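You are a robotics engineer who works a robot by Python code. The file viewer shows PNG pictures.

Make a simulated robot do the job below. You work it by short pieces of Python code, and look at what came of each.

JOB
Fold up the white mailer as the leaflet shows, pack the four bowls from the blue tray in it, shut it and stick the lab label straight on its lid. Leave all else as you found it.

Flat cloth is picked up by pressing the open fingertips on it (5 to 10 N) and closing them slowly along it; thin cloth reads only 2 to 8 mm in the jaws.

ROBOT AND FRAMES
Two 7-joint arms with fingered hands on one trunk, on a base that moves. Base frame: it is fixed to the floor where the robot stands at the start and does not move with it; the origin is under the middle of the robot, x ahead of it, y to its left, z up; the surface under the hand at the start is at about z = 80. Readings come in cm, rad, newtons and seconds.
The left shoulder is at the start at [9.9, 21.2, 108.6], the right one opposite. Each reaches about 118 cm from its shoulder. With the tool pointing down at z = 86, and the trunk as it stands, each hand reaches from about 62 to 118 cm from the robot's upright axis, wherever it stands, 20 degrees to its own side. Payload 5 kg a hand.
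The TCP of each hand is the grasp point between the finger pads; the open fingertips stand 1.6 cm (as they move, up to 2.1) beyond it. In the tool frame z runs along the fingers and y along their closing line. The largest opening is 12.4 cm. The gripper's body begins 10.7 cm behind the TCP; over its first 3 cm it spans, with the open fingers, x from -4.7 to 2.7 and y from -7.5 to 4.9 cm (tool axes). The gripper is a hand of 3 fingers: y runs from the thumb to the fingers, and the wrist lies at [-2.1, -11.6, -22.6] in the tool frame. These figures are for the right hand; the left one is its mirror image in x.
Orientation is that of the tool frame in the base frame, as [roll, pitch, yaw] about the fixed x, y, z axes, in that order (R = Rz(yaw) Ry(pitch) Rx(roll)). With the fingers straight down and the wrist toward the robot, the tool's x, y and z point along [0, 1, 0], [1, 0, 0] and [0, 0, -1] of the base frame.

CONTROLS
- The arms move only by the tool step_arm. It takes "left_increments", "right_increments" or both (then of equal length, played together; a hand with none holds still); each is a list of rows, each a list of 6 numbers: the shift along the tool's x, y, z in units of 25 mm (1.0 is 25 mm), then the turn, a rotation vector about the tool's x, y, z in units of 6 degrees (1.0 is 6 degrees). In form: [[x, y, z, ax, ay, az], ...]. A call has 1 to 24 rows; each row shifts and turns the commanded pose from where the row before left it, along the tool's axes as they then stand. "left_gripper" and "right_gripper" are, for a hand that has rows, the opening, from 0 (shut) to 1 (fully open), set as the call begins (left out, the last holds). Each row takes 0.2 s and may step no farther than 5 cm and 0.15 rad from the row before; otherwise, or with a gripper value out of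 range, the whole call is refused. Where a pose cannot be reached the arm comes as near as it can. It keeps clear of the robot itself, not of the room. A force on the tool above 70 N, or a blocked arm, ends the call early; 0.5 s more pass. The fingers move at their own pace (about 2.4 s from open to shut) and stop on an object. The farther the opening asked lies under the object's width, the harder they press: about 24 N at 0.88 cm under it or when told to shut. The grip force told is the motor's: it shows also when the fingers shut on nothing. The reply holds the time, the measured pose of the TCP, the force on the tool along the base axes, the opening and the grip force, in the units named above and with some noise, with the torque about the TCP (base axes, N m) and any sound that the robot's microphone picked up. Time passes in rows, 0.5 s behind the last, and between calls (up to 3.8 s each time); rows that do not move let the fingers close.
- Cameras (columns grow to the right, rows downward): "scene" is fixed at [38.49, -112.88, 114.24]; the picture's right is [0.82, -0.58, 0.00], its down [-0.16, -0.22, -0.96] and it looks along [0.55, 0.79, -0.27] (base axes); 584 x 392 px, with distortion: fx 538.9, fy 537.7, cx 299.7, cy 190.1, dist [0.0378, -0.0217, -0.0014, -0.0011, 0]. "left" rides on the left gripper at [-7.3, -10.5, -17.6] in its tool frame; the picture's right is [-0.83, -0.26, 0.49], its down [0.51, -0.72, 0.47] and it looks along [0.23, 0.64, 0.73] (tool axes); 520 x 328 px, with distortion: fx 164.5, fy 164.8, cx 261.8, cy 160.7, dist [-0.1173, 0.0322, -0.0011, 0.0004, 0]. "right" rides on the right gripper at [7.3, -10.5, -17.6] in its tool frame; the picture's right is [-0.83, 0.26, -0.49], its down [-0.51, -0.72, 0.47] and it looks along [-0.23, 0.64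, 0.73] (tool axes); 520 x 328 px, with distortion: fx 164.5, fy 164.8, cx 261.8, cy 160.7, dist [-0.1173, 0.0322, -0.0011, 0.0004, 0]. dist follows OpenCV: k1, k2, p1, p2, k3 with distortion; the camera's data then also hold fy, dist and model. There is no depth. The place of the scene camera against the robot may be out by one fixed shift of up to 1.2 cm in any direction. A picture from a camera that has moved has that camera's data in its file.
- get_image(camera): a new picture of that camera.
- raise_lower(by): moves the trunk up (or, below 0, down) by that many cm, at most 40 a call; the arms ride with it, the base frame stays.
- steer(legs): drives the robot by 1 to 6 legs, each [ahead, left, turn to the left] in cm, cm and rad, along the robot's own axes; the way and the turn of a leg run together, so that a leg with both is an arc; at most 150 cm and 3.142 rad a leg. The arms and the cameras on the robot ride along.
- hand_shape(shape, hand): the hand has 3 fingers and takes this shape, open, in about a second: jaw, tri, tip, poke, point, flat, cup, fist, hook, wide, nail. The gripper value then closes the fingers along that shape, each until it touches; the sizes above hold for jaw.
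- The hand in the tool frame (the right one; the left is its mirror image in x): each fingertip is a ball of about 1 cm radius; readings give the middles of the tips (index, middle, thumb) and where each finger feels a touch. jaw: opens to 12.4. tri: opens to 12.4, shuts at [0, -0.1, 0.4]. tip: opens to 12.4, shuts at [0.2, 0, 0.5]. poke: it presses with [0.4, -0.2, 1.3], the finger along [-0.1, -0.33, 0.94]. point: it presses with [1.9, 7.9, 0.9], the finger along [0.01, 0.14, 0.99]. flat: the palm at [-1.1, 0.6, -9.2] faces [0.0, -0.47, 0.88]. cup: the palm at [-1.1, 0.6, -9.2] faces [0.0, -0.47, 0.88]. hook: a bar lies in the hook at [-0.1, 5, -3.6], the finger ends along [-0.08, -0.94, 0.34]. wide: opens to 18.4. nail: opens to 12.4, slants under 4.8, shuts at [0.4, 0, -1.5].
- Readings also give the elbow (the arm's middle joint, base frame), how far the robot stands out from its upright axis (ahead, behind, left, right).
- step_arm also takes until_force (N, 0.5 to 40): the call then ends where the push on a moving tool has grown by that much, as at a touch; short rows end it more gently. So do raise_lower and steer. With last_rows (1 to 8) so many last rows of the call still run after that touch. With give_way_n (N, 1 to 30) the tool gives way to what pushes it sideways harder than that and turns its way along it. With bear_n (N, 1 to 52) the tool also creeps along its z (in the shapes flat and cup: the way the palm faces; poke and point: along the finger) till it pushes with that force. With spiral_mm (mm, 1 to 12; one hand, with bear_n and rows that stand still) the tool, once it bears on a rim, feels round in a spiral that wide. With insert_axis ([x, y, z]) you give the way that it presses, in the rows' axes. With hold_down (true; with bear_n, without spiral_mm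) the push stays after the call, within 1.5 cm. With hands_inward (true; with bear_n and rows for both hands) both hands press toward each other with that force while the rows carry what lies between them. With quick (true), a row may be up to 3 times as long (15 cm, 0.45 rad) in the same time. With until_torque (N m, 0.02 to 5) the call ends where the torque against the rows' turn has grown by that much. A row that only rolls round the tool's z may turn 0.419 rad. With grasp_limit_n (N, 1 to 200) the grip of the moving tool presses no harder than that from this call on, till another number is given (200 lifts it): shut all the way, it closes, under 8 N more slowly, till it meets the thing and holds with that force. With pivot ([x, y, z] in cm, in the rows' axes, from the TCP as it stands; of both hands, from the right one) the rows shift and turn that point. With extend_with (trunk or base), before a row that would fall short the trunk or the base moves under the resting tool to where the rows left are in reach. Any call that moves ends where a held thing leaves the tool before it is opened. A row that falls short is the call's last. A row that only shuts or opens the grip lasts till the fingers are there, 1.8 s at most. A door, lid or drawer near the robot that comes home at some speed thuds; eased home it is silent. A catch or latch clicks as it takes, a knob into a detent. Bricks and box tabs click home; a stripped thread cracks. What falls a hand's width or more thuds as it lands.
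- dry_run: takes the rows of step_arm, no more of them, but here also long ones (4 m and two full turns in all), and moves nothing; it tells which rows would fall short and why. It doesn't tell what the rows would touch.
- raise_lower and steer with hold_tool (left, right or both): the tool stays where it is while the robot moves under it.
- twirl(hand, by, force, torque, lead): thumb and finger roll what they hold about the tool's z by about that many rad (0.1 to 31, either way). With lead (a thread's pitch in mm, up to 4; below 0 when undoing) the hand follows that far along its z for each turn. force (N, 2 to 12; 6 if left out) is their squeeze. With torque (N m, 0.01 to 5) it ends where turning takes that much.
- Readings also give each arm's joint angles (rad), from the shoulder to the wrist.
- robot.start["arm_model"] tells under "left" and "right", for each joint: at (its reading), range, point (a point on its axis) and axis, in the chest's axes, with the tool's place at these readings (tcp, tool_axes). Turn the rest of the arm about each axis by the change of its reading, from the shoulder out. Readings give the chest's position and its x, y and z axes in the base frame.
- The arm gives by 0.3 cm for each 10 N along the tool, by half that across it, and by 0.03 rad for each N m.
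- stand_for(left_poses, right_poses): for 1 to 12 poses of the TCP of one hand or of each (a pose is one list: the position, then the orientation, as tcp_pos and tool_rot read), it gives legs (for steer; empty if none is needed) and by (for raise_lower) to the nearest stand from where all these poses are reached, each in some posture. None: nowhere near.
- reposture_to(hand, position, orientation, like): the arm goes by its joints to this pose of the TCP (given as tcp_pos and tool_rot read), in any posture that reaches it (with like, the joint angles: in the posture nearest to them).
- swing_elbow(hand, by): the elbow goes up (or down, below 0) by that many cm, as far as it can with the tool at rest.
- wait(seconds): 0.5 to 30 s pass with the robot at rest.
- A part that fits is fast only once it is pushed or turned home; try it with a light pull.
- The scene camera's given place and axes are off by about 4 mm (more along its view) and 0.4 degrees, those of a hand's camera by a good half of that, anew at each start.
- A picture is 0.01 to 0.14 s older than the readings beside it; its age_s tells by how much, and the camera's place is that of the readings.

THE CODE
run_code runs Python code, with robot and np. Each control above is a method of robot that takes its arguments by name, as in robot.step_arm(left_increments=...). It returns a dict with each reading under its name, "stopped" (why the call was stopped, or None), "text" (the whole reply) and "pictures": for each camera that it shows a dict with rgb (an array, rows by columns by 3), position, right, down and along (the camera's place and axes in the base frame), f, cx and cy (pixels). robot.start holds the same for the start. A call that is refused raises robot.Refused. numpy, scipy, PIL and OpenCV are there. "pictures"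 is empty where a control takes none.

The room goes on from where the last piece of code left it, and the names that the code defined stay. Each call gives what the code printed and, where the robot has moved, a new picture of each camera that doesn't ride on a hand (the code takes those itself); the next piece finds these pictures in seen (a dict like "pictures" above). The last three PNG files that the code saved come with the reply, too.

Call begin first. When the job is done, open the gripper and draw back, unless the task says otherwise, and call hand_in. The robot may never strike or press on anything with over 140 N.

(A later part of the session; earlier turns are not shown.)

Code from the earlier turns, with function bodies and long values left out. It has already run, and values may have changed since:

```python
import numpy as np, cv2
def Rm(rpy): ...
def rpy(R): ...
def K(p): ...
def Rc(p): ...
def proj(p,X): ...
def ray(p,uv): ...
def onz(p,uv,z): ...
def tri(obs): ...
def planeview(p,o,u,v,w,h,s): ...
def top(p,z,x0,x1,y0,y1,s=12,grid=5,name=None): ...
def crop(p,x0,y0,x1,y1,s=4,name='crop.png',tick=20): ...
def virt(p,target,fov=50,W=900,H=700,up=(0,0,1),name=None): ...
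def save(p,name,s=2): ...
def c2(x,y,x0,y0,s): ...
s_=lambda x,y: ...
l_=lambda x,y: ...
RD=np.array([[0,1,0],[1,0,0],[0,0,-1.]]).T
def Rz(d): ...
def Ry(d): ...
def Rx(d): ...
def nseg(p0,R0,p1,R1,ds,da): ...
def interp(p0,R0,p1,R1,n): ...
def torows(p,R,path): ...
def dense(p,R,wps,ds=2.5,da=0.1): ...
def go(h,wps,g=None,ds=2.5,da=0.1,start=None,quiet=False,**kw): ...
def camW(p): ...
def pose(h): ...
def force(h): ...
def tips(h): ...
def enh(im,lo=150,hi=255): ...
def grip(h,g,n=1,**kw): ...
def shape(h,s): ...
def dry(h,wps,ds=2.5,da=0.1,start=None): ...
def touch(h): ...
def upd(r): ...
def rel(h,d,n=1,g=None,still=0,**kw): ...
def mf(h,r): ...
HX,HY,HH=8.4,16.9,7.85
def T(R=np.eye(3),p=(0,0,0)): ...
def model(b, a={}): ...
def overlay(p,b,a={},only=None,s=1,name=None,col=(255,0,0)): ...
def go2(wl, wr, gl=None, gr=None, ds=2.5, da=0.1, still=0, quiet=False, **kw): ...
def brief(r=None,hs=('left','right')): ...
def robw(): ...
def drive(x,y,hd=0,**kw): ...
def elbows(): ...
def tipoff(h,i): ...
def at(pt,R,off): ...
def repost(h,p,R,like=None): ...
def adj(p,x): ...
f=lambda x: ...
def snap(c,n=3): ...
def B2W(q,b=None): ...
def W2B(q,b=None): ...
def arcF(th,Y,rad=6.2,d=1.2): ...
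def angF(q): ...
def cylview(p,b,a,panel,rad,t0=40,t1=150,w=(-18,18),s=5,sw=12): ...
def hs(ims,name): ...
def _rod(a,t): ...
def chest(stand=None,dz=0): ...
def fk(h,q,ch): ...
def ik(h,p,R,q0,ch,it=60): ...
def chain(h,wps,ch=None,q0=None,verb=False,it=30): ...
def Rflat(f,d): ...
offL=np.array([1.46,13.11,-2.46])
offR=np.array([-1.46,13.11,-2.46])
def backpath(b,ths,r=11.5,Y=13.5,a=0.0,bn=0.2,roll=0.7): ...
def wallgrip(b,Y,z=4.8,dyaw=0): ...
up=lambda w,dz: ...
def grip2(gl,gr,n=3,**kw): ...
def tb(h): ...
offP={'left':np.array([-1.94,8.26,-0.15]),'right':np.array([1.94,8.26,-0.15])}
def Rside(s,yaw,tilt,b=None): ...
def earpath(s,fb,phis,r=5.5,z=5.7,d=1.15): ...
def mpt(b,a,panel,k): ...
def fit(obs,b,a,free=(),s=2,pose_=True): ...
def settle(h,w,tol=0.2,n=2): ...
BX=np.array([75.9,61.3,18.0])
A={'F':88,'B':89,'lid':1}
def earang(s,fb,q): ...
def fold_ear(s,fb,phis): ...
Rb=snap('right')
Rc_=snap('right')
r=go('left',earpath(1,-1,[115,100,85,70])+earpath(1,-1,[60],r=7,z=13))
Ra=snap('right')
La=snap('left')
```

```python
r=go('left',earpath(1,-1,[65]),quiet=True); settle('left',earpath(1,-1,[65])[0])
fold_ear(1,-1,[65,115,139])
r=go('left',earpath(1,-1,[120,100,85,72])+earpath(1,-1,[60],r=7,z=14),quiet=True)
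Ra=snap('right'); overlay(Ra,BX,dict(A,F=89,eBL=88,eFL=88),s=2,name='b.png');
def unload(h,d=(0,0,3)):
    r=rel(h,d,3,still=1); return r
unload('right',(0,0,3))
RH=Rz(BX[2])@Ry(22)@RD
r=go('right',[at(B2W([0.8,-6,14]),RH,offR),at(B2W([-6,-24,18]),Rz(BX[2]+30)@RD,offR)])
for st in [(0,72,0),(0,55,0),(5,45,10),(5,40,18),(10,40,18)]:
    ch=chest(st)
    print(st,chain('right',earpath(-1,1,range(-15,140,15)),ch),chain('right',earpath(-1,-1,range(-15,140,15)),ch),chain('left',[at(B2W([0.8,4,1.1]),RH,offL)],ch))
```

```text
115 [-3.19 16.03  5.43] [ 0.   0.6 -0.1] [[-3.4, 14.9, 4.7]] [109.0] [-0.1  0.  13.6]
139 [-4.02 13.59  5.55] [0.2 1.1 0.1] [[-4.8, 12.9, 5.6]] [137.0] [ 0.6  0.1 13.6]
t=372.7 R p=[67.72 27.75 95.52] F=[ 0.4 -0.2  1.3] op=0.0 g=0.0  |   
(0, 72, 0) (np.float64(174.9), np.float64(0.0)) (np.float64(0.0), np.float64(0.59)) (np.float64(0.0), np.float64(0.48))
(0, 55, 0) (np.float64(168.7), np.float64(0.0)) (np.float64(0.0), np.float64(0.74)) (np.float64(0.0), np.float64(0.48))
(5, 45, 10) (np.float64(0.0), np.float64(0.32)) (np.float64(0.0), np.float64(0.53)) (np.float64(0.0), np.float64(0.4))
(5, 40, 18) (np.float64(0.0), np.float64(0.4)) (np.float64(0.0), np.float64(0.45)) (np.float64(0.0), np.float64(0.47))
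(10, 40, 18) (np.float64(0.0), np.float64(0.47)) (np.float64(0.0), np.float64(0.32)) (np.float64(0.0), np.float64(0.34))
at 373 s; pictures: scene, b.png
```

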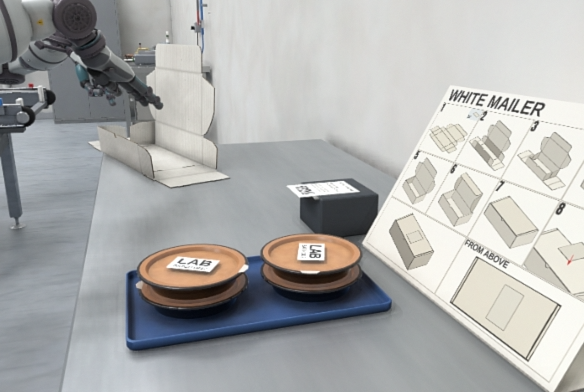

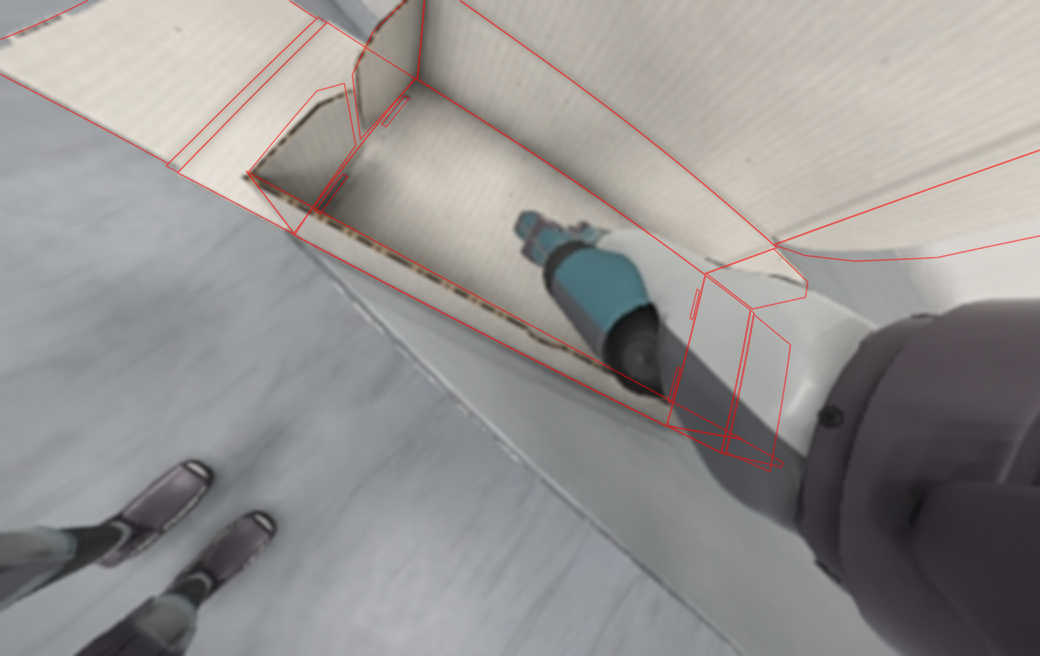

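```python
r=go('left',[([58,90,100],Rz(-10)@RD)],quiet=True)
shape('left','flat'); shape('right','point')
drive(6,40,18)
def holdflat(h,X,Y,F=14,pitch=22,yaw=0):
    R=Rz(BX[2]+yaw)@Ry(pitch)@RD; w=at(B2W([X,Y,1.1]),R,offL if h=='left' else offR)
    go(h,[up(w,14)],quiet=True); settle(h,up(w,14),0.4)
    go(h,[up(w,2)],quiet=True); settle(h,up(w,1.2),0.3)
    r=rel(h,[0,0,-2.5],10,until_force=3)
    for i in range(6):
        r=rel(h,[0,0,-.3],1,still=3)
        if mf(h,r)[2]>F-2: break
    brief(r,(h,)); print(tb(h))
La=snap('left'); Ra=snap('right'); A.update(F=87,eBL=87,eFL=93)
overlay(La,BX,A,s=2,name='a.png'); overlay(Ra,BX,A,s=2,name='b.png');
```

```text
robot [ 5.73 39.83 17.86]
t=380.2 L p=[ 56.25  74.75 100.08] F=[-0.1  0.5  0. ] op=0.0 g=0.1  | R p=[84.14 18.43 95.7 ] F=[0.8 0.1 0.1] op=0.0 g=0.0  |
at 380 s; pictures: scene, a.png, b.png
```

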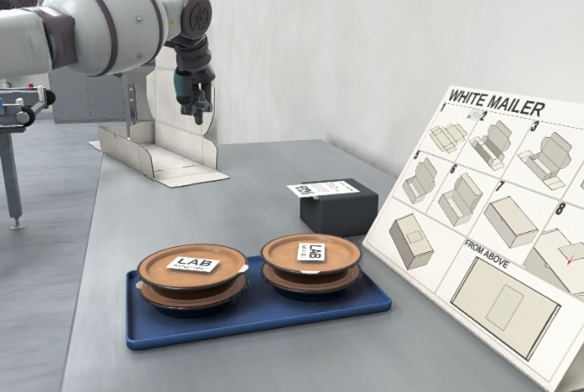

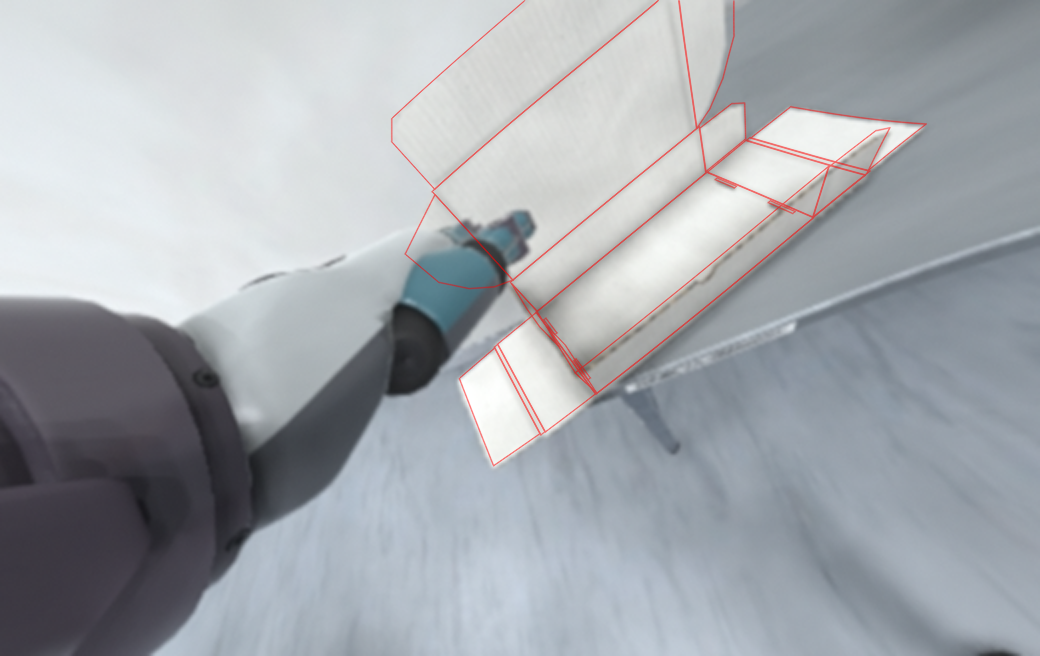

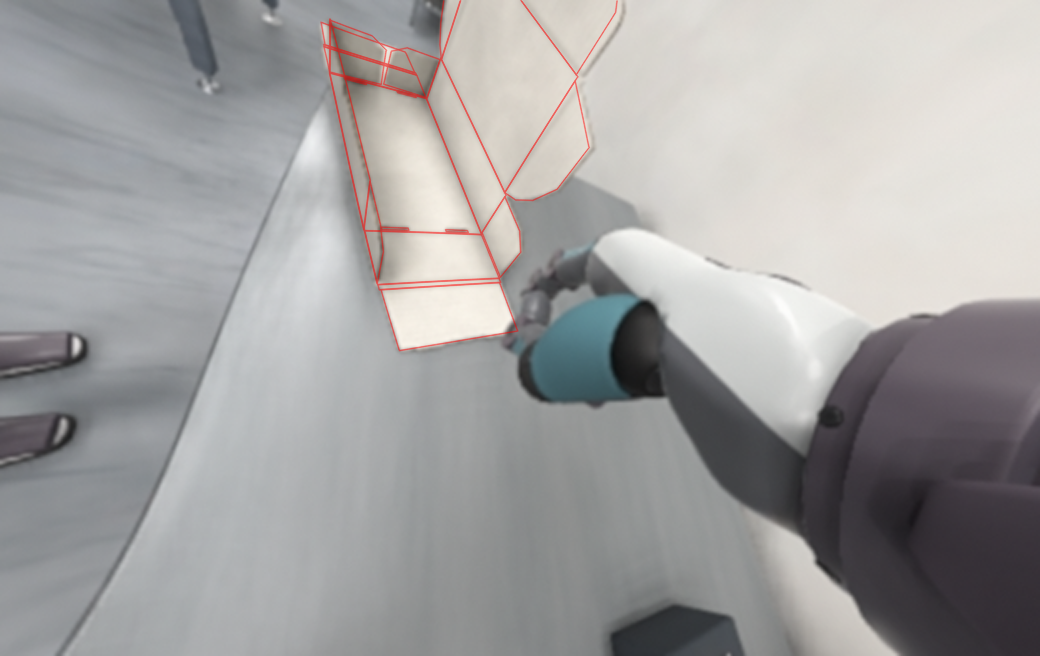

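```python
holdflat('left',1.2,4,F=13,pitch=24)
r=go('right',earpath(-1,1,[-14],r=14,z=12)+earpath(-1,1,[-14],r=10),quiet=True); settle('right',earpath(-1,1,[-14],r=9)[0])
r=go('right',earpath(-1,1,[-14]),quiet=True); settle('right',earpath(-1,1,[-12])[0]); elbows()
fold_ear(-1,1,[-12,30,70,110,134])
Lb=snap('left')
r=go('right',earpath(-1,1,[120,100,85,72])+earpath(-1,1,[60],r=7,z=13),quiet=True)
La=snap('left'); Ra=snap('right')
overlay(Lb,BX,dict(A,eBR=130),s=2,name='c.png');overlay(La,BX,dict(A,eBR=88),s=2,name='a.png'); overlay(Ra,BX,dict(A,eBR=88),s=2,name='b.png');
```

```text
t=391.2 L p=[64.08 60.1  83.46] F=[-4.7 -1.2 12.8] op=0.0 g=0.0 T=[None, [76.23, 65.59, 80.43], None] |   
[[1.6, 4.0, 0.3]]
elbows [ 37.67  98.72 105.76] [62.6   6.06 99.  ] J [1.871, 0.627, -1.429, 2.051, 1.1, -1.611, 1.382] [1.62, 0.686, -0.824, 0.916, 2.039, -1.534, -1.494]
30 [  6.64 -22.42   5.39] [ 1.1  0.  -0.2] [[6.0, -21.6, 5.2]] [26.0] [-0.  -0.2 11.9]
70 [  3.47 -20.09   5.36] [ 0.6 -0.6 -0.1] [[3.1, -19.0, 4.8]] [67.0] [ 0.  -0.3 11.7]
110 [  2.53 -16.55   5.46] [ 0.3 -0.9 -0. ] [[2.6, -15.5, 4.6]] [102.0] [-0.9 -0.1 12.3]
134 [  3.37 -14.06   5.59] [-0.  -1.3  0.2] [[4.3, -13.6, 4.9]] [128.0] [ 0.4  0.  11.4]
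at 408 s; pictures: scene, c.png, a.png, b.png
```

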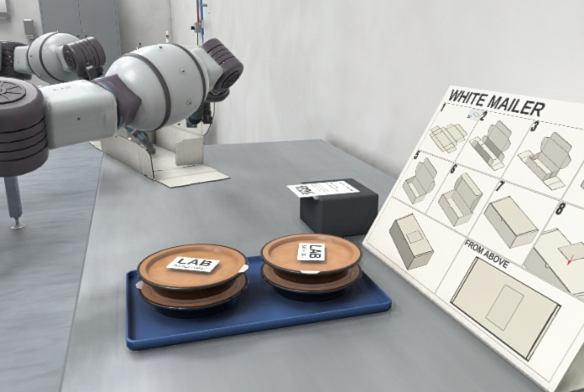

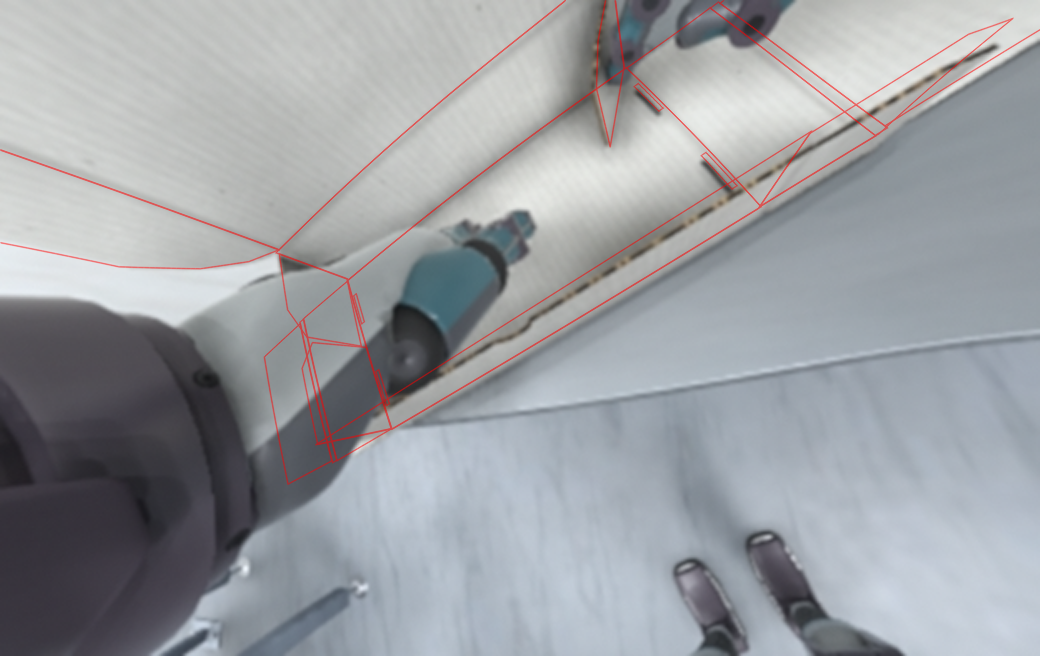

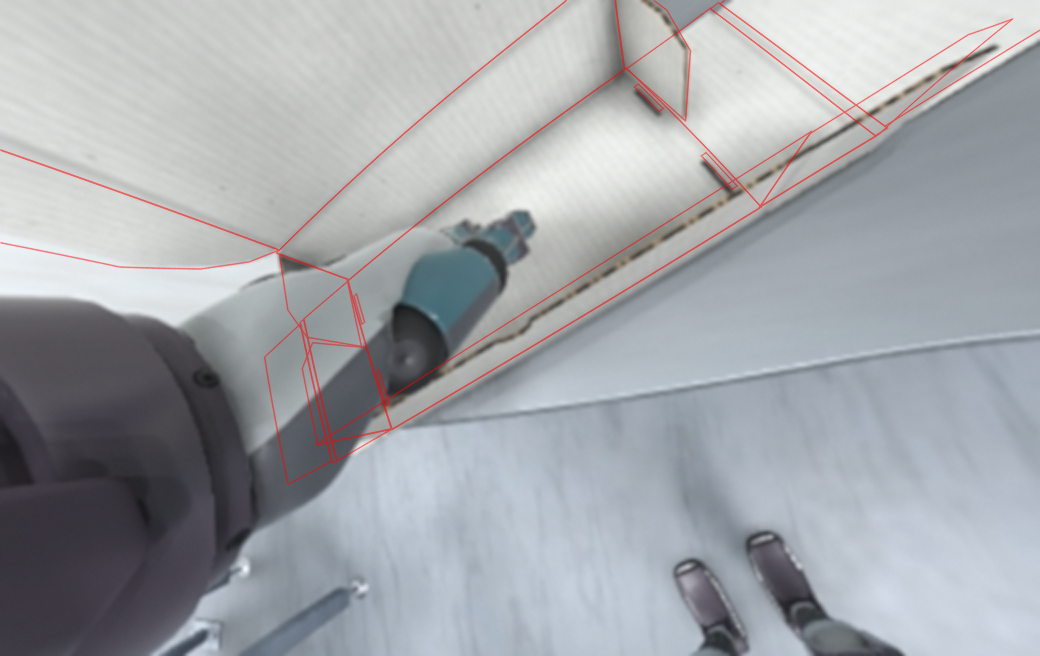

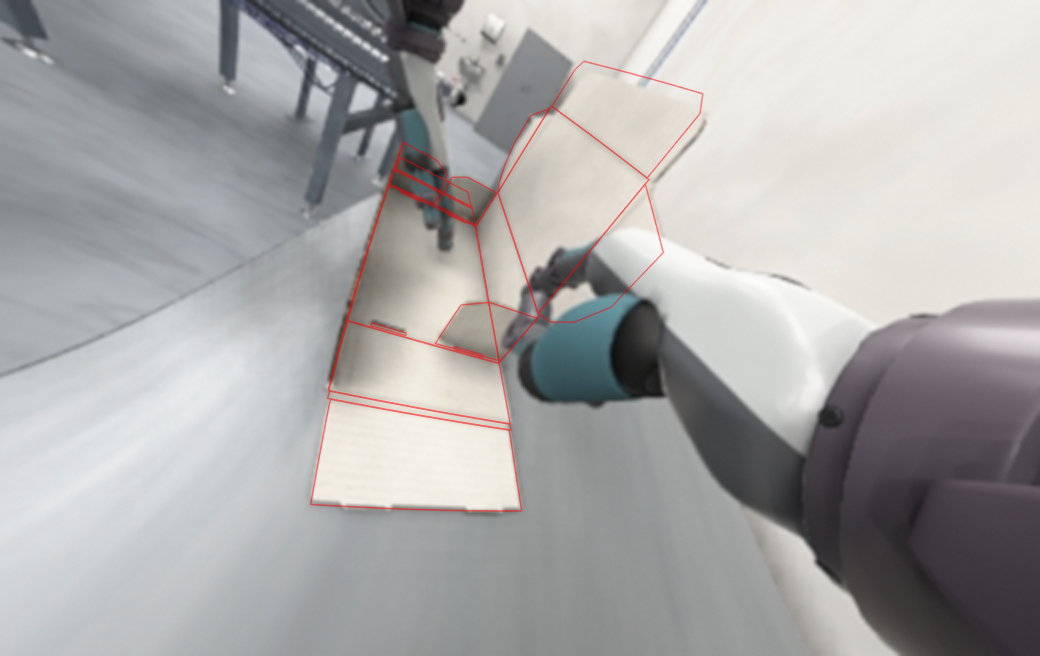

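```python
r=go('right',earpath(-1,-1,[-20],z=13)+earpath(-1,-1,[-20]),quiet=True)
settle('right',earpath(-1,-1,[-20])[0]); print([W2B(q).round(1) for q in tips('right')])
fold_ear(-1,-1,[-20,30,70,110,135])
Lb=snap('left')
r=go('right',earpath(-1,-1,[120,100,85,72])+earpath(-1,-1,[60],r=7,z=14),quiet=True)
La=snap('left'); Ra=snap('right'); A.update(F=86,eBR=88,eFR=88)
overlay(Lb,BX,dict(A,eFR=130),s=2,name='c.png');overlay(La,BX,A,s=2,name='a.png'); overlay(Ra,BX,A,s=2,name='b.png');
```

```text
[array([-11.7, -21.9,   5.7]), array([-13.4, -31.6,  11.6]), array([-14.2, -25.5,   8.4])]
30 [ -6.89 -22.41   5.48] [-0.8 -0.8  0.1] [[-5.9, -21.9, 4.8]] [26.0] [-0.1  0.2 12.3]
70 [ -3.77 -20.2    5.52] [-0.5 -0.4 -0.2] [[-3.3, -19.3, 5.5]] [63.0] [ 0.1 -0.2 11.9]
110 [ -3.25 -16.23   5.55] [ 0.  -0.6  0. ] [[-3.4, -15.2, 5.5]] [106.0] [-0.4 -0.1 11.4]
135 [ -4.02 -14.16   5.47] [ 0.7 -0.8 -0. ] [[-4.5, -13.4, 5.5]] [130.0] [-0.1 -0.2 12.6]
at 419 s; pictures: scene, c.png, a.png, b.png
```

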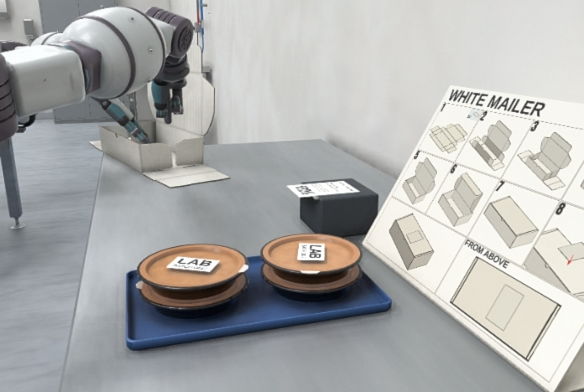

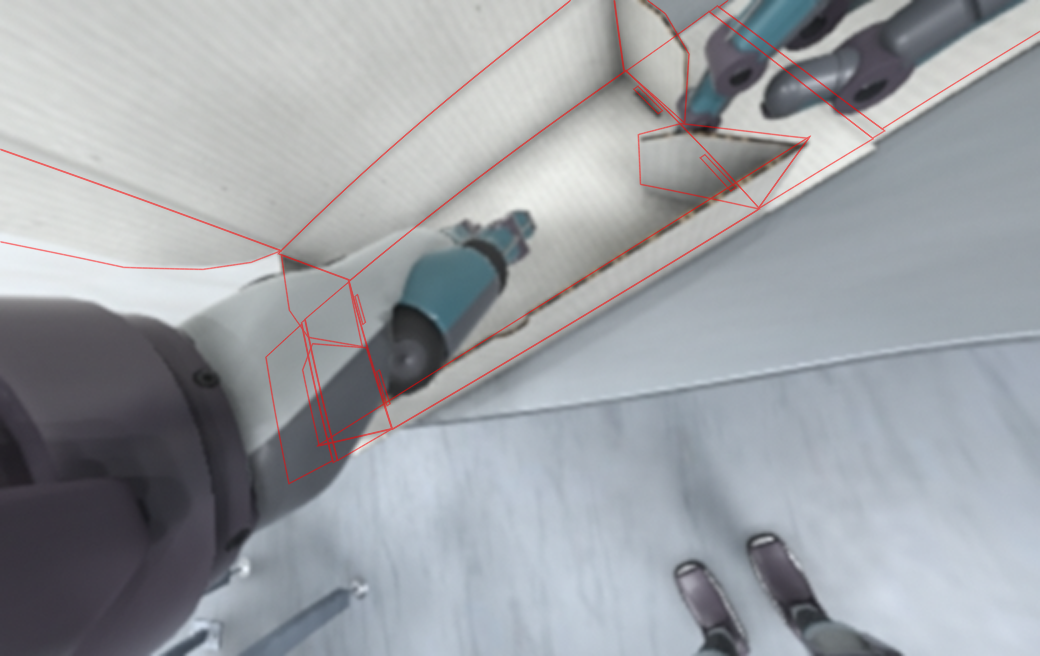

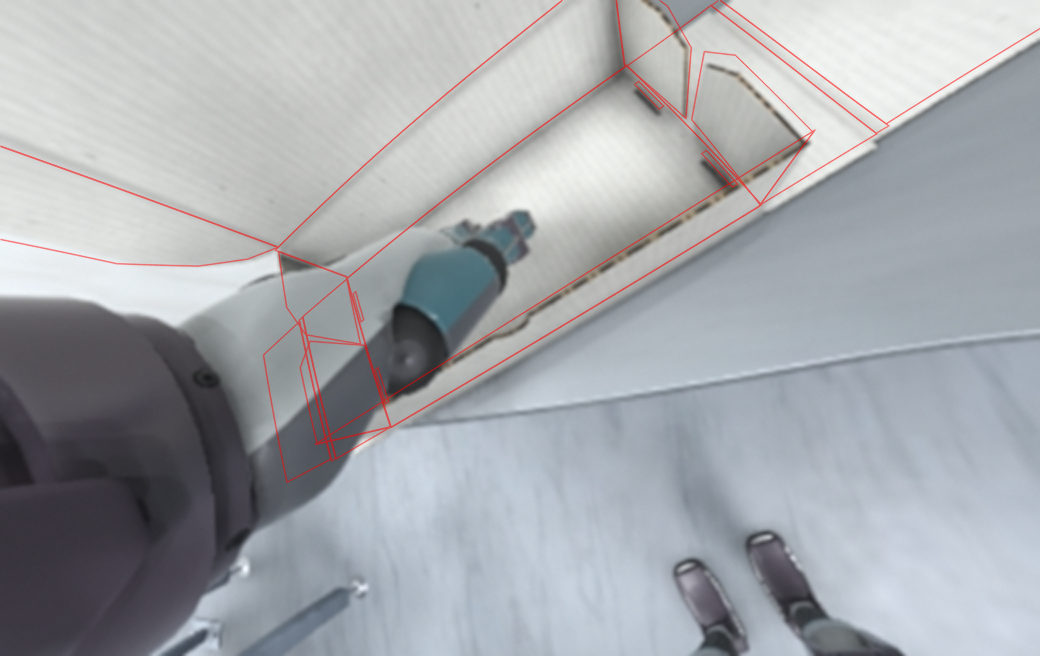

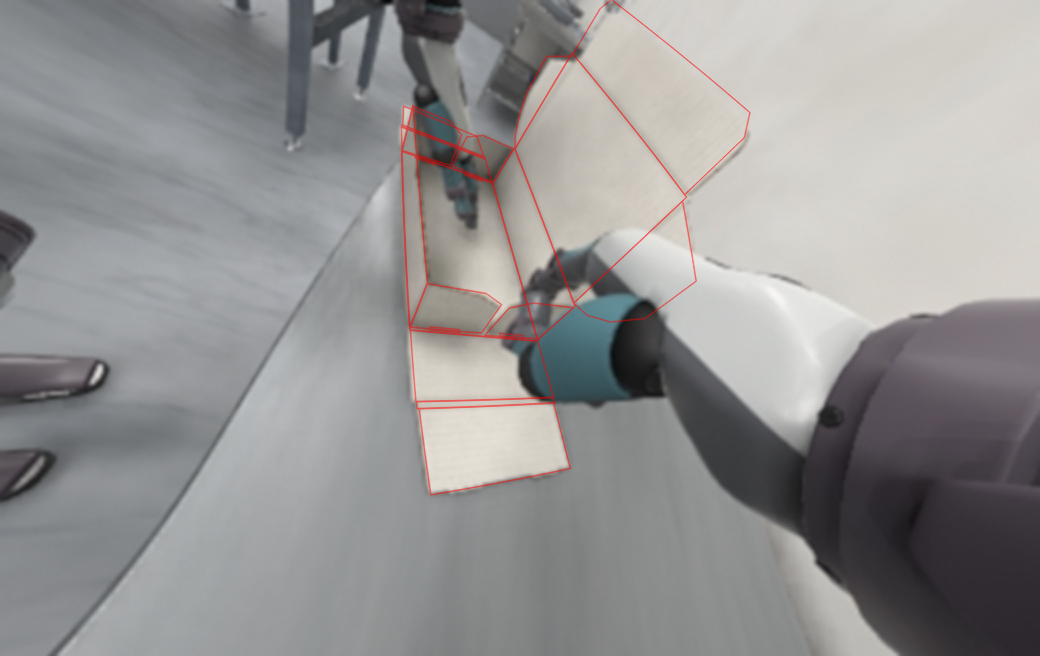

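```python
def liftpath(s,als,r=6.3,X=0.,bn=0.45,d=1.25):
    W=[]
    for al in als:
        t=np.radians(al); q=[X+1.2,s*(HY+r*np.cos(t)+d*np.sin(t)),r*np.sin(t)-d*np.cos(t)]
        b=np.interp(al,[20,90],[bn,0.0]); Z=Rz(BX[2])
        W.append(at(B2W(q),Rflat(Z@[0.12,-s,b],[0,0,1.]),offL if s>0 else offR))
    return W
def inner_pt(ph,r,d=1.1):
    t=np.radians(ph); return np.array([-.7*np.sin(t/2),7.9+.7*np.cos(t/2)])+r*np.array([-np.sin(t),np.cos(t)])+d*np.array([np.cos(t),np.sin(t)])
def rollpose(s,ph,X=-0.3,du=0,ut=1.2):
    f=inner_pt(ph,np.interp(ph,[120,170],[5.8,4.6]))
    th=np.array([ut,np.interp(ph,[60,90,120,150,180],[6.5,5.5,4.6,3.9,3.3])])
    dv=f-th; dist=np.linalg.norm(dv); tau=np.degrees(np.arctan2(dv[1],-dv[0])); m=(f+th)/2
    R=Rside(s,90,tau)
    return at(B2W([X,s*(HY+m[0]+du),m[1]]),R,np.array([0,-0.05,0.45])),float(np.clip((dist-2.05)/12.35,0,1)),tau
print([(ph,round(rollpose(1,ph)[1],2),round(rollpose(1,ph)[2])) for ph in range(60,181,15)])
for st in [robw(),(0,72,0),(0,60,10),(-5,55,18),(0,50,18)]:
    ch=chest(st)
    print(st,chain('left',liftpath(1,range(-15,91,15)),ch),chain('left',[rollpose(1,ph)[0] for ph in range(60,181,20)],ch),chain('right',[at(B2W([1.2,-3.5,1.1]),Rz(18)@Ry(24)@RD,offR)],ch,[1.9,.7,-1.4,2,1.1,-1.4,1.1]))
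```

```text
[(60, 0.51, 44), (75, 0.53, 36), (90, 0.52, 28), (105, 0.49, 20), (120, 0.45, 13), (135, 0.36, 7), (150, 0.27, 4), (165, 0.17, 2), (180, 0.08, 0)]
(np.float64(5.732506558639507), np.float64(39.826710491266475), np.float64(17.858366236104658)) (np.float64(0.0), np.float64(0.68)) (np.float64(0.0), np.float64(0.6)) (np.float64(0.0), np.float64(0.47))
(0, 72, 0) (np.float64(0.0), np.float64(0.56)) (np.float64(0.0), np.float64(0.13)) (np.float64(0.0), np.float64(0.53))
(0, 60, 10) (np.float64(0.0), np.float64(0.76)) (np.float64(0.0), np.float64(0.77)) (np.float64(0.0), np.float64(0.47))
(-5, 55, 18) (np.float64(0.0), np.float64(0.91)) (np.float64(0.0), np.float64(0.75)) (np.float64(0.0), np.float64(0.56))
(0, 50, 18) (np.float64(0.0), np.float64(0.86)) (np.float64(0.0), np.float64(0.72)) (np.float64(0.0), np.float64(0.48))
at 419 s; pictures: none, as the robot has not moved
```

```python
unload('left',(0,0,3))
r=go('left',[at(B2W([1.2,4,16]),Rz(18)@Ry(20)@RD,offL),at(B2W([-8,28,18]),Rz(-15)@RD,offL)],quiet=True)
r=go('right',[at(B2W([-3,-24,16]),Rz(30)@RD,offP['right'])],quiet=True)
r=go('right',[at(B2W([-2,-20,18]),Rz(18)@Ry(10)@RD,offR)],quiet=True)
shape('right','flat')
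holdflat('right',1.2,-3.8,F=15,pitch=24)
w0=liftpath(1,[-20],r=23)[0]; w0=(liftpath(1,[-22])[0][0]+Rz(18)@[0,15,0],w0[1])
r=go('left',[up(w0,20),w0]); settle('left',w0,0.4); print([W2B(q).round(1) for q in tips('left')])
r=go('left',liftpath(1,[-22])); settle('left',liftpath(1,[-15])[0]); print([W2B(q).round(1) for q in tips('left')])
Ra=snap('right'); overlay(Ra,BX,A,s=2,name='b.png');
```

```text
t=441.1 R p=[65.16 55.72 83.55] F=[-4.8 -2.4 14.8] op=11.93 g=0.1 T=[None, [77.99, 58.24, 80.38], None] |   
[[1.0, -3.6, 0.3]]
t=446.1 L p=[ 61.65 101.92  64.72] F=[0.3 1.4 0.4] op=0.0 g=0.1  |   
[array([-2.1, 38.1, -4. ]), array([ 1.2, 37.3, -3.4]), array([-6.1, 42.9, -6.4])]
t=448.6 L p=[66.5  87.71 64.38] F=[ 0.4 -1.  -0.5] op=0.0 g=0.1  |   
[array([-2.1, 23.4, -3.5]), array([ 1.1, 22.5, -2.9]), array([-6.2, 28.2, -5.8])]
at 449 s; pictures: scene, b.png
```

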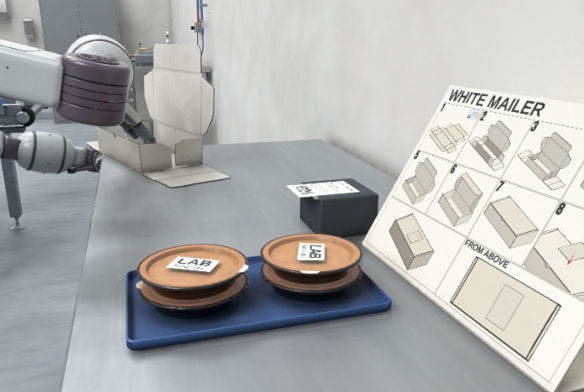

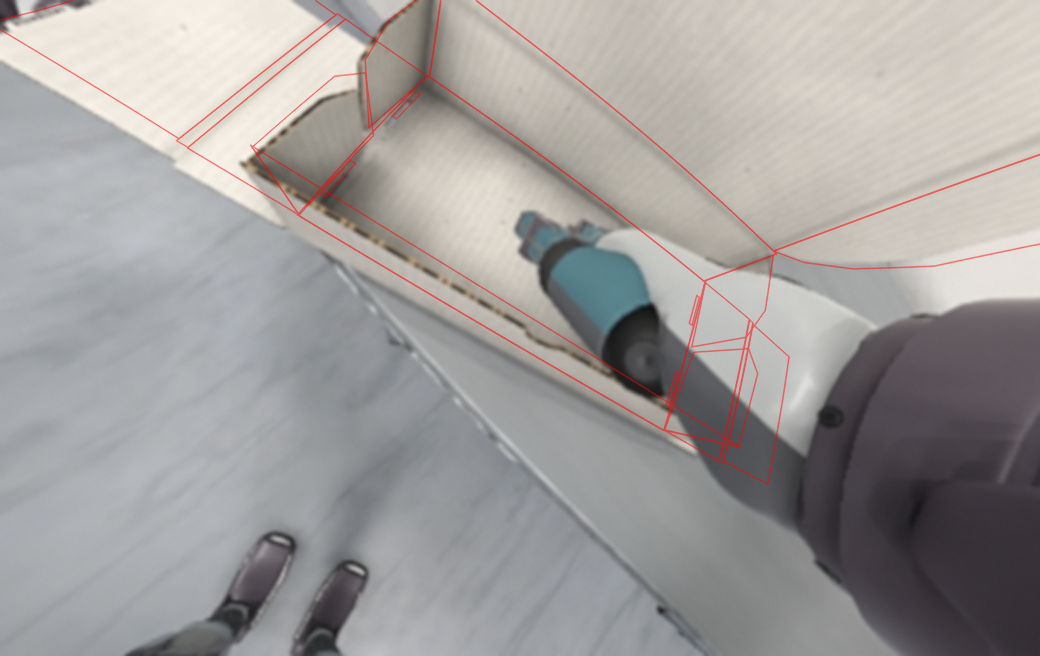

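```python
BX,_=fit([(Ra,(283,225),'base',3),(Ra,(173,159),'oL',2),(Ra,(698,452),'oR',0)][:2]+[(Ra,(424,85),'base',2),(Ra,(774,256),'lid',0)],BX,A)
overlay(Ra,BX,A,s=2,name='a.png')
for a0,a1 in[(-15,10),(10,25),(25,42),(42,60)]:
    W=liftpath(1,np.linspace(a0,a1,4)[1:]); r=go('left',W+W[-1:]*2,ds=1.2,quiet=True)
    print(a1,W2B(tips('left')[1]),mf('left',r),tb('left'),mf('right',r))
Ra=snap('right'); overlay(Ra,BX,dict(A,oL=60),s=2,name='b.png');La=snap('left'); overlay(La,BX,dict(A,oL=60),s=2,name='c.png');
```

```text
fit [74.91 61.   18.13] {} res [2.0, 0.6, 0.2, -0.3, -2.0, -1.7, -1.3, 1.5]
10 [ 1.49 23.24 -0.28] [-0.3 -0.3 -1.1] [[1.4, 23.2, 0.6]] [-2.4 -1.7 14.4]
25 [ 1.16 22.97  1.36] [ 0.8  0.1 -2.9] [[0.7, 22.2, 2.2]] [-2.5 -1.9 14.3]
42 [ 1.22 22.41  3.42] [-0.4  0.7 -2.3] [[0.9, 21.6, 4.1]] [-2.  -1.5 14. ]
60 [ 1.1  20.94  4.74] [-0.   1.4 -1.4] [[0.7, 20.0, 5.4]] [-1.1 -1.2 14.3]
at 455 s; pictures: scene, a.png, b.png, c.png
```

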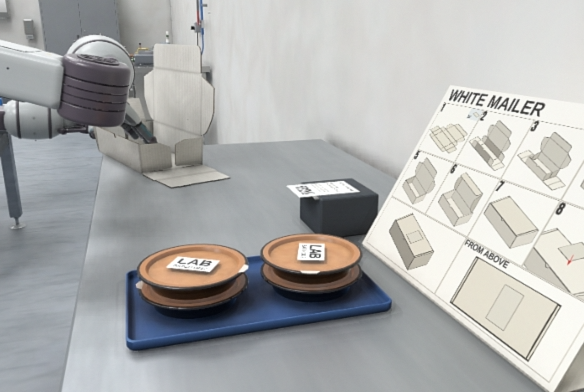

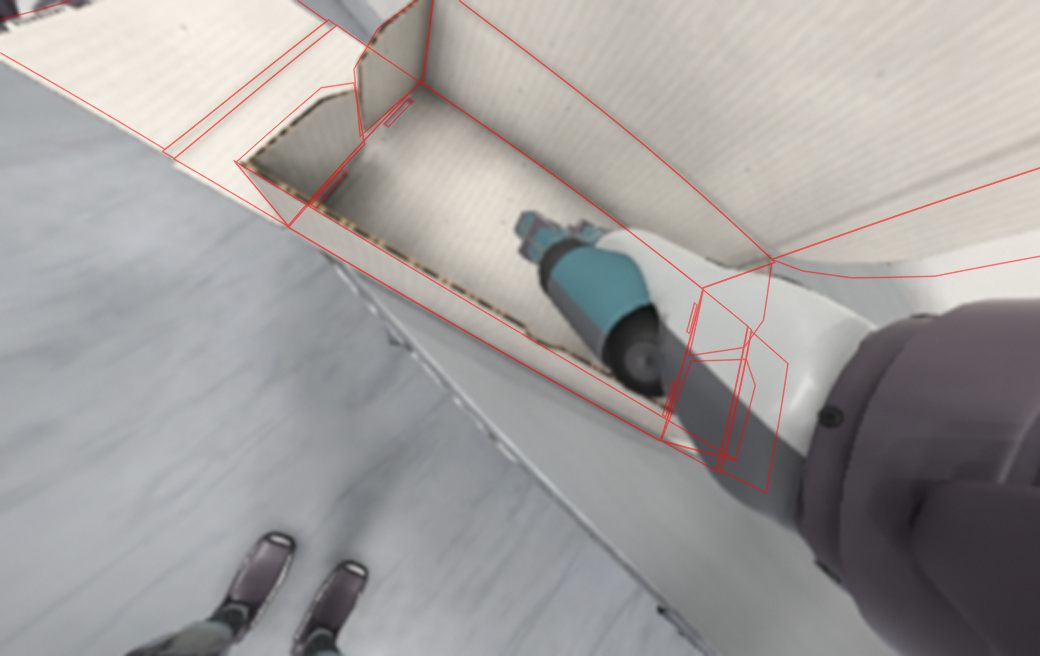

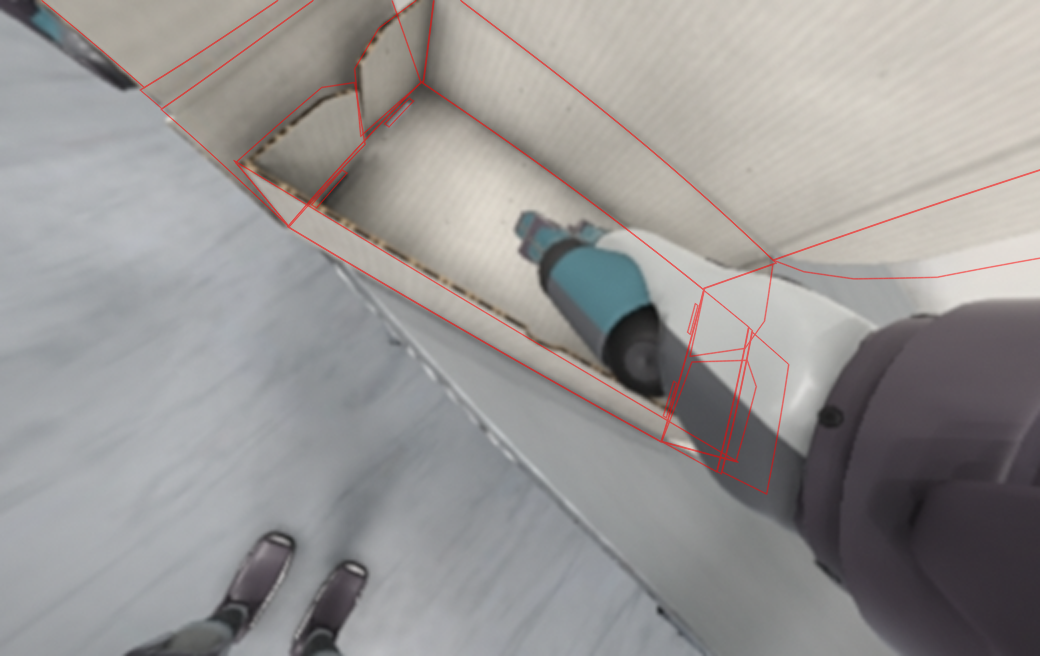

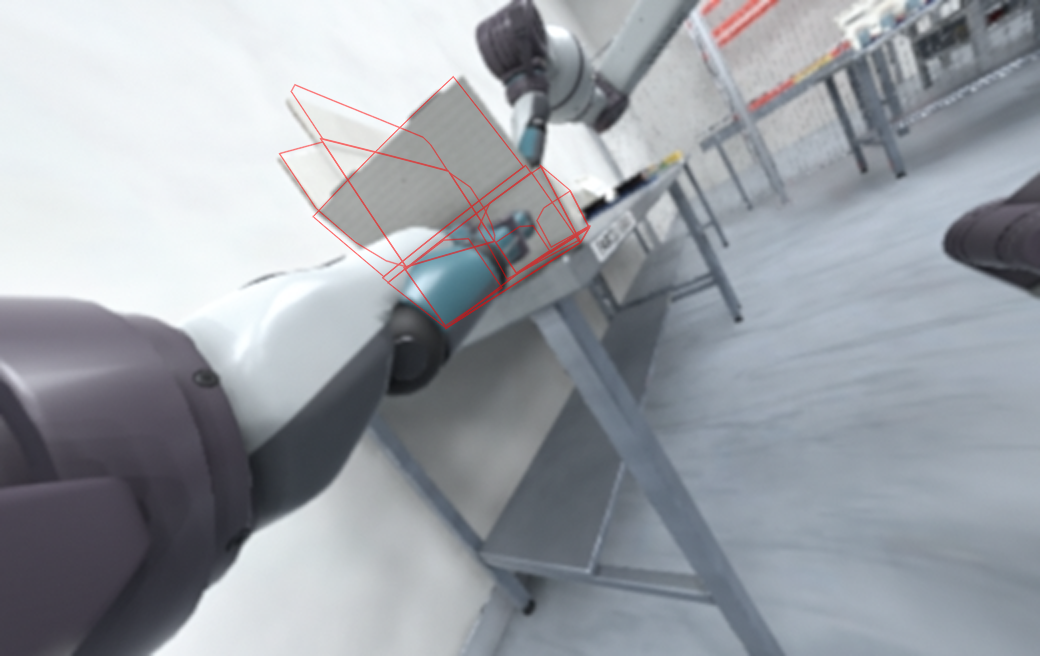

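```python
BX=np.array([75.1,61.1,18.1])
for a0,a1 in[(60,68),(68,76),(76,84),(84,91)]:
    W=liftpath(1,np.linspace(a0,a1,3)[1:]); r=go('left',W+W[-1:]*3,ds=1.2,quiet=True)
    print(a1,W2B(tips('left')[1]),mf('left',r),tb('left'),mf('right',r))
    if np.linalg.norm(mf('left',r))>5: break
Ra=snap('right'); overlay(Ra,BX,dict(A,oL=90),s=2,name='b.png');La=snap('left'); overlay(La,BX,dict(A,oL=90),s=2,name='c.png');
```

```text
68 [ 1.12 20.52  5.41] [-1.1  1.2 -0.7] [[0.8, 19.6, 6.0]] [-1.4 -1.4 14.3]
76 [ 1.31 19.45  5.68] [-0.3  1.7 -0.9] [[1.0, 18.3, 6.1]] [-1.6 -1.4 14.4]
84 [ 1.28 18.8   6.14] [-0.3  1.7 -0.2] [[0.8, 17.8, 6.6]] [-1.2 -1.  13.9]
91 [ 1.07 18.36  6.42] [-1.6  3.8 -0.1] [[0.7, 17.2, 6.7]] [-1.6 -1.  14. ]
at 460 s; pictures: scene, b.png, c.png
```

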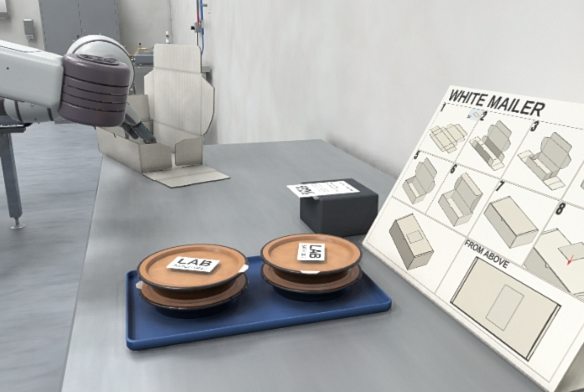

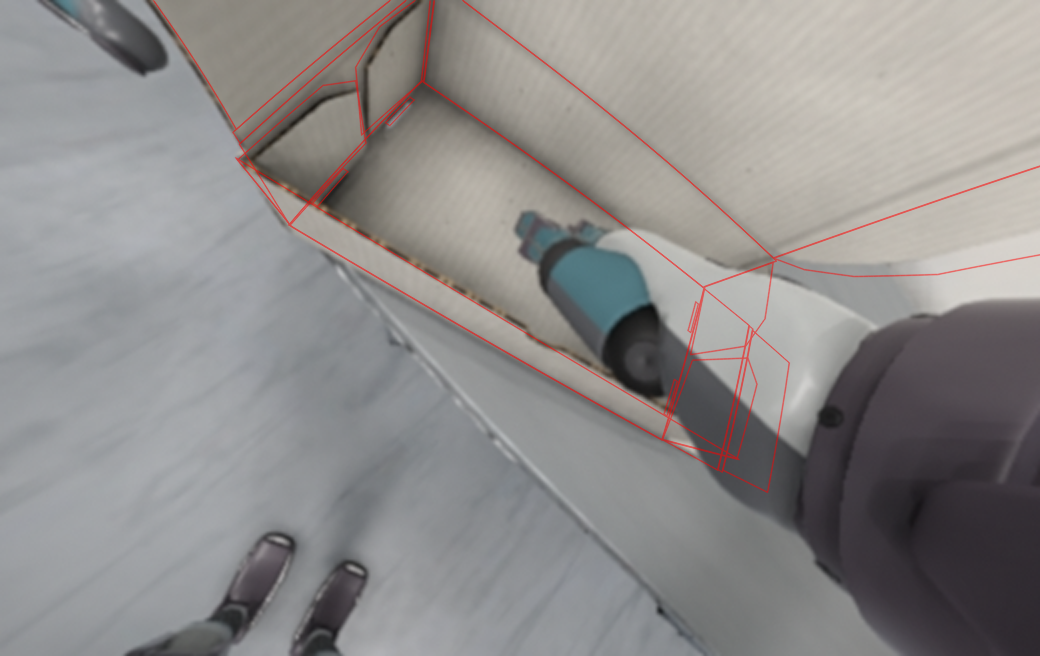

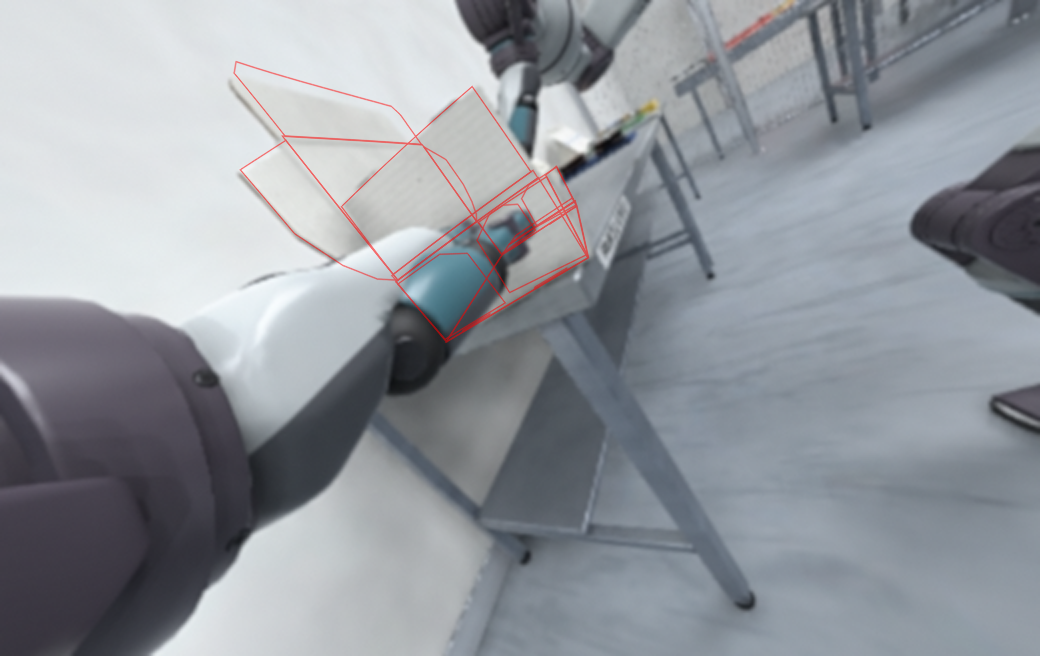

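```python
def flatover(s,ph,r=5.8,d=1.25,du=0):
    f=inner_pt(ph,r,d); Z=Rz(BX[2]); b=np.interp(ph,[0,90],[-0.15,-0.75])
    return at(B2W([1.2,s*(HY+f[0]+du),f[1]]),Rflat(Z@[0.12,-s,b],[0,0,1.]),offL if s>0 else offR)
r=go('left',[flatover(1,0,r=-1.5,d=2.2),flatover(1,0,d=2.2)],ds=1.2,quiet=True)
for a0,a1 in[(0,15),(15,35),(35,60),(60,85)]:
    W=[flatover(1,p) for p in np.linspace(a0,a1,4)[1:]]; r=go('left',W+W[-1:]*2,ds=1.2,quiet=True)
    print(a1,W2B(tips('left')[1]),mf('left',r),tb('left'),mf('right',r))
Ra=snap('right'); overlay(Ra,BX,dict(A,oL=90,sL=42,iL=42),s=2,name='b.png');La=snap('left'); overlay(La,BX,dict(A,oL=90,sL=42,iL=42),s=2,name='c.png');
```

```text
15 [ 1.3  16.54 14.34] [-0.4  0.7  0.6] [[0.8, 15.3, 14.6]] [-0.5 -1.2 14.2]
35 [ 1.44 14.18 14.21] [-0.5  1.4  0.3] [[1.0, 13.0, 14.3]] [-1. -1. 14.]
60 [ 1.51 12.16 12.4 ] [1.  1.  1.7] [[1.4, 11.8, 11.7]] [-0.9 -0.9 14. ]
85 [ 1.21 10.77 10.07] [0.8 0.3 2. ] [[1.2, 10.7, 9.2]] [-0.5 -0.7 14. ]
at 469 s; pictures: scene, b.png, c.png
```

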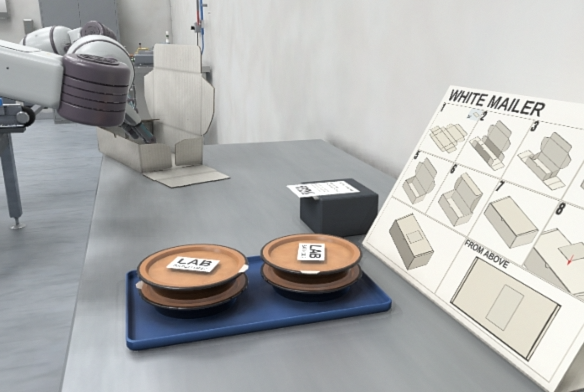

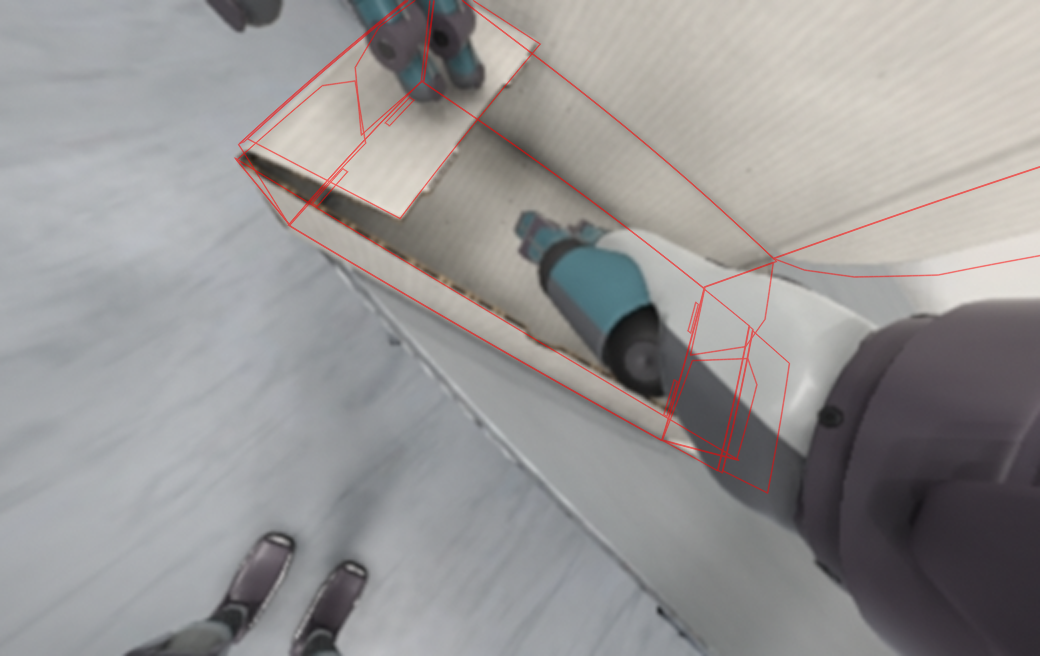

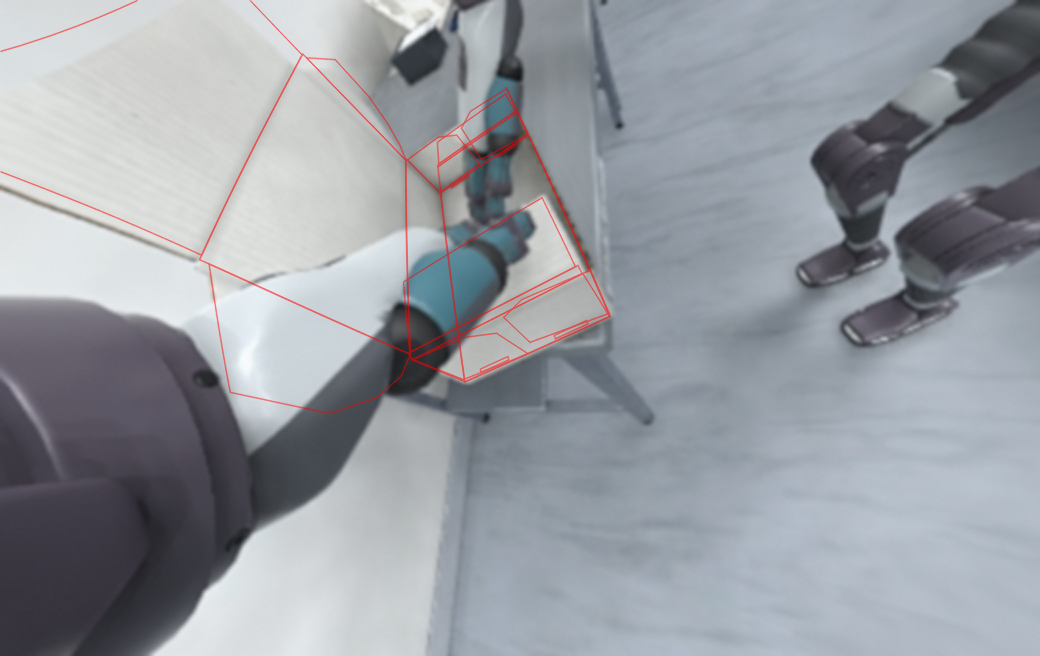

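```python
W=[flatover(1,p) for p in (92,100)]; r=go('left',W+W[-1:]*2,ds=1.2); 
r=go('left',[flatover(1,p) for p in (85,70,55)]+[flatover(1,40,du=2),flatover(1,35,du=8),flatover(1,35,du=16)],ds=1.2)
Ra=snap('right'); overlay(Ra,BX,dict(A,oL=62,sL=30,iL=30),s=2,name='b.png');La=snap('left'); overlay(La,BX,dict(A,oL=62,sL=30,iL=30),s=2,name='c.png');
```

```text
t=469.6 L p=[66.01 82.7  88.01] F=[-0.4  0.5  1.8] op=0.0 g=0.0 T=[None, [72.85, 71.26, 87.9], None] |   
t=474.1 L p=[ 60.09 101.4   89.96] F=[ 1.2 -0.4  0.2] op=0.0 g=0.0  |
at 474 s; pictures: scene, b.png, c.png
```

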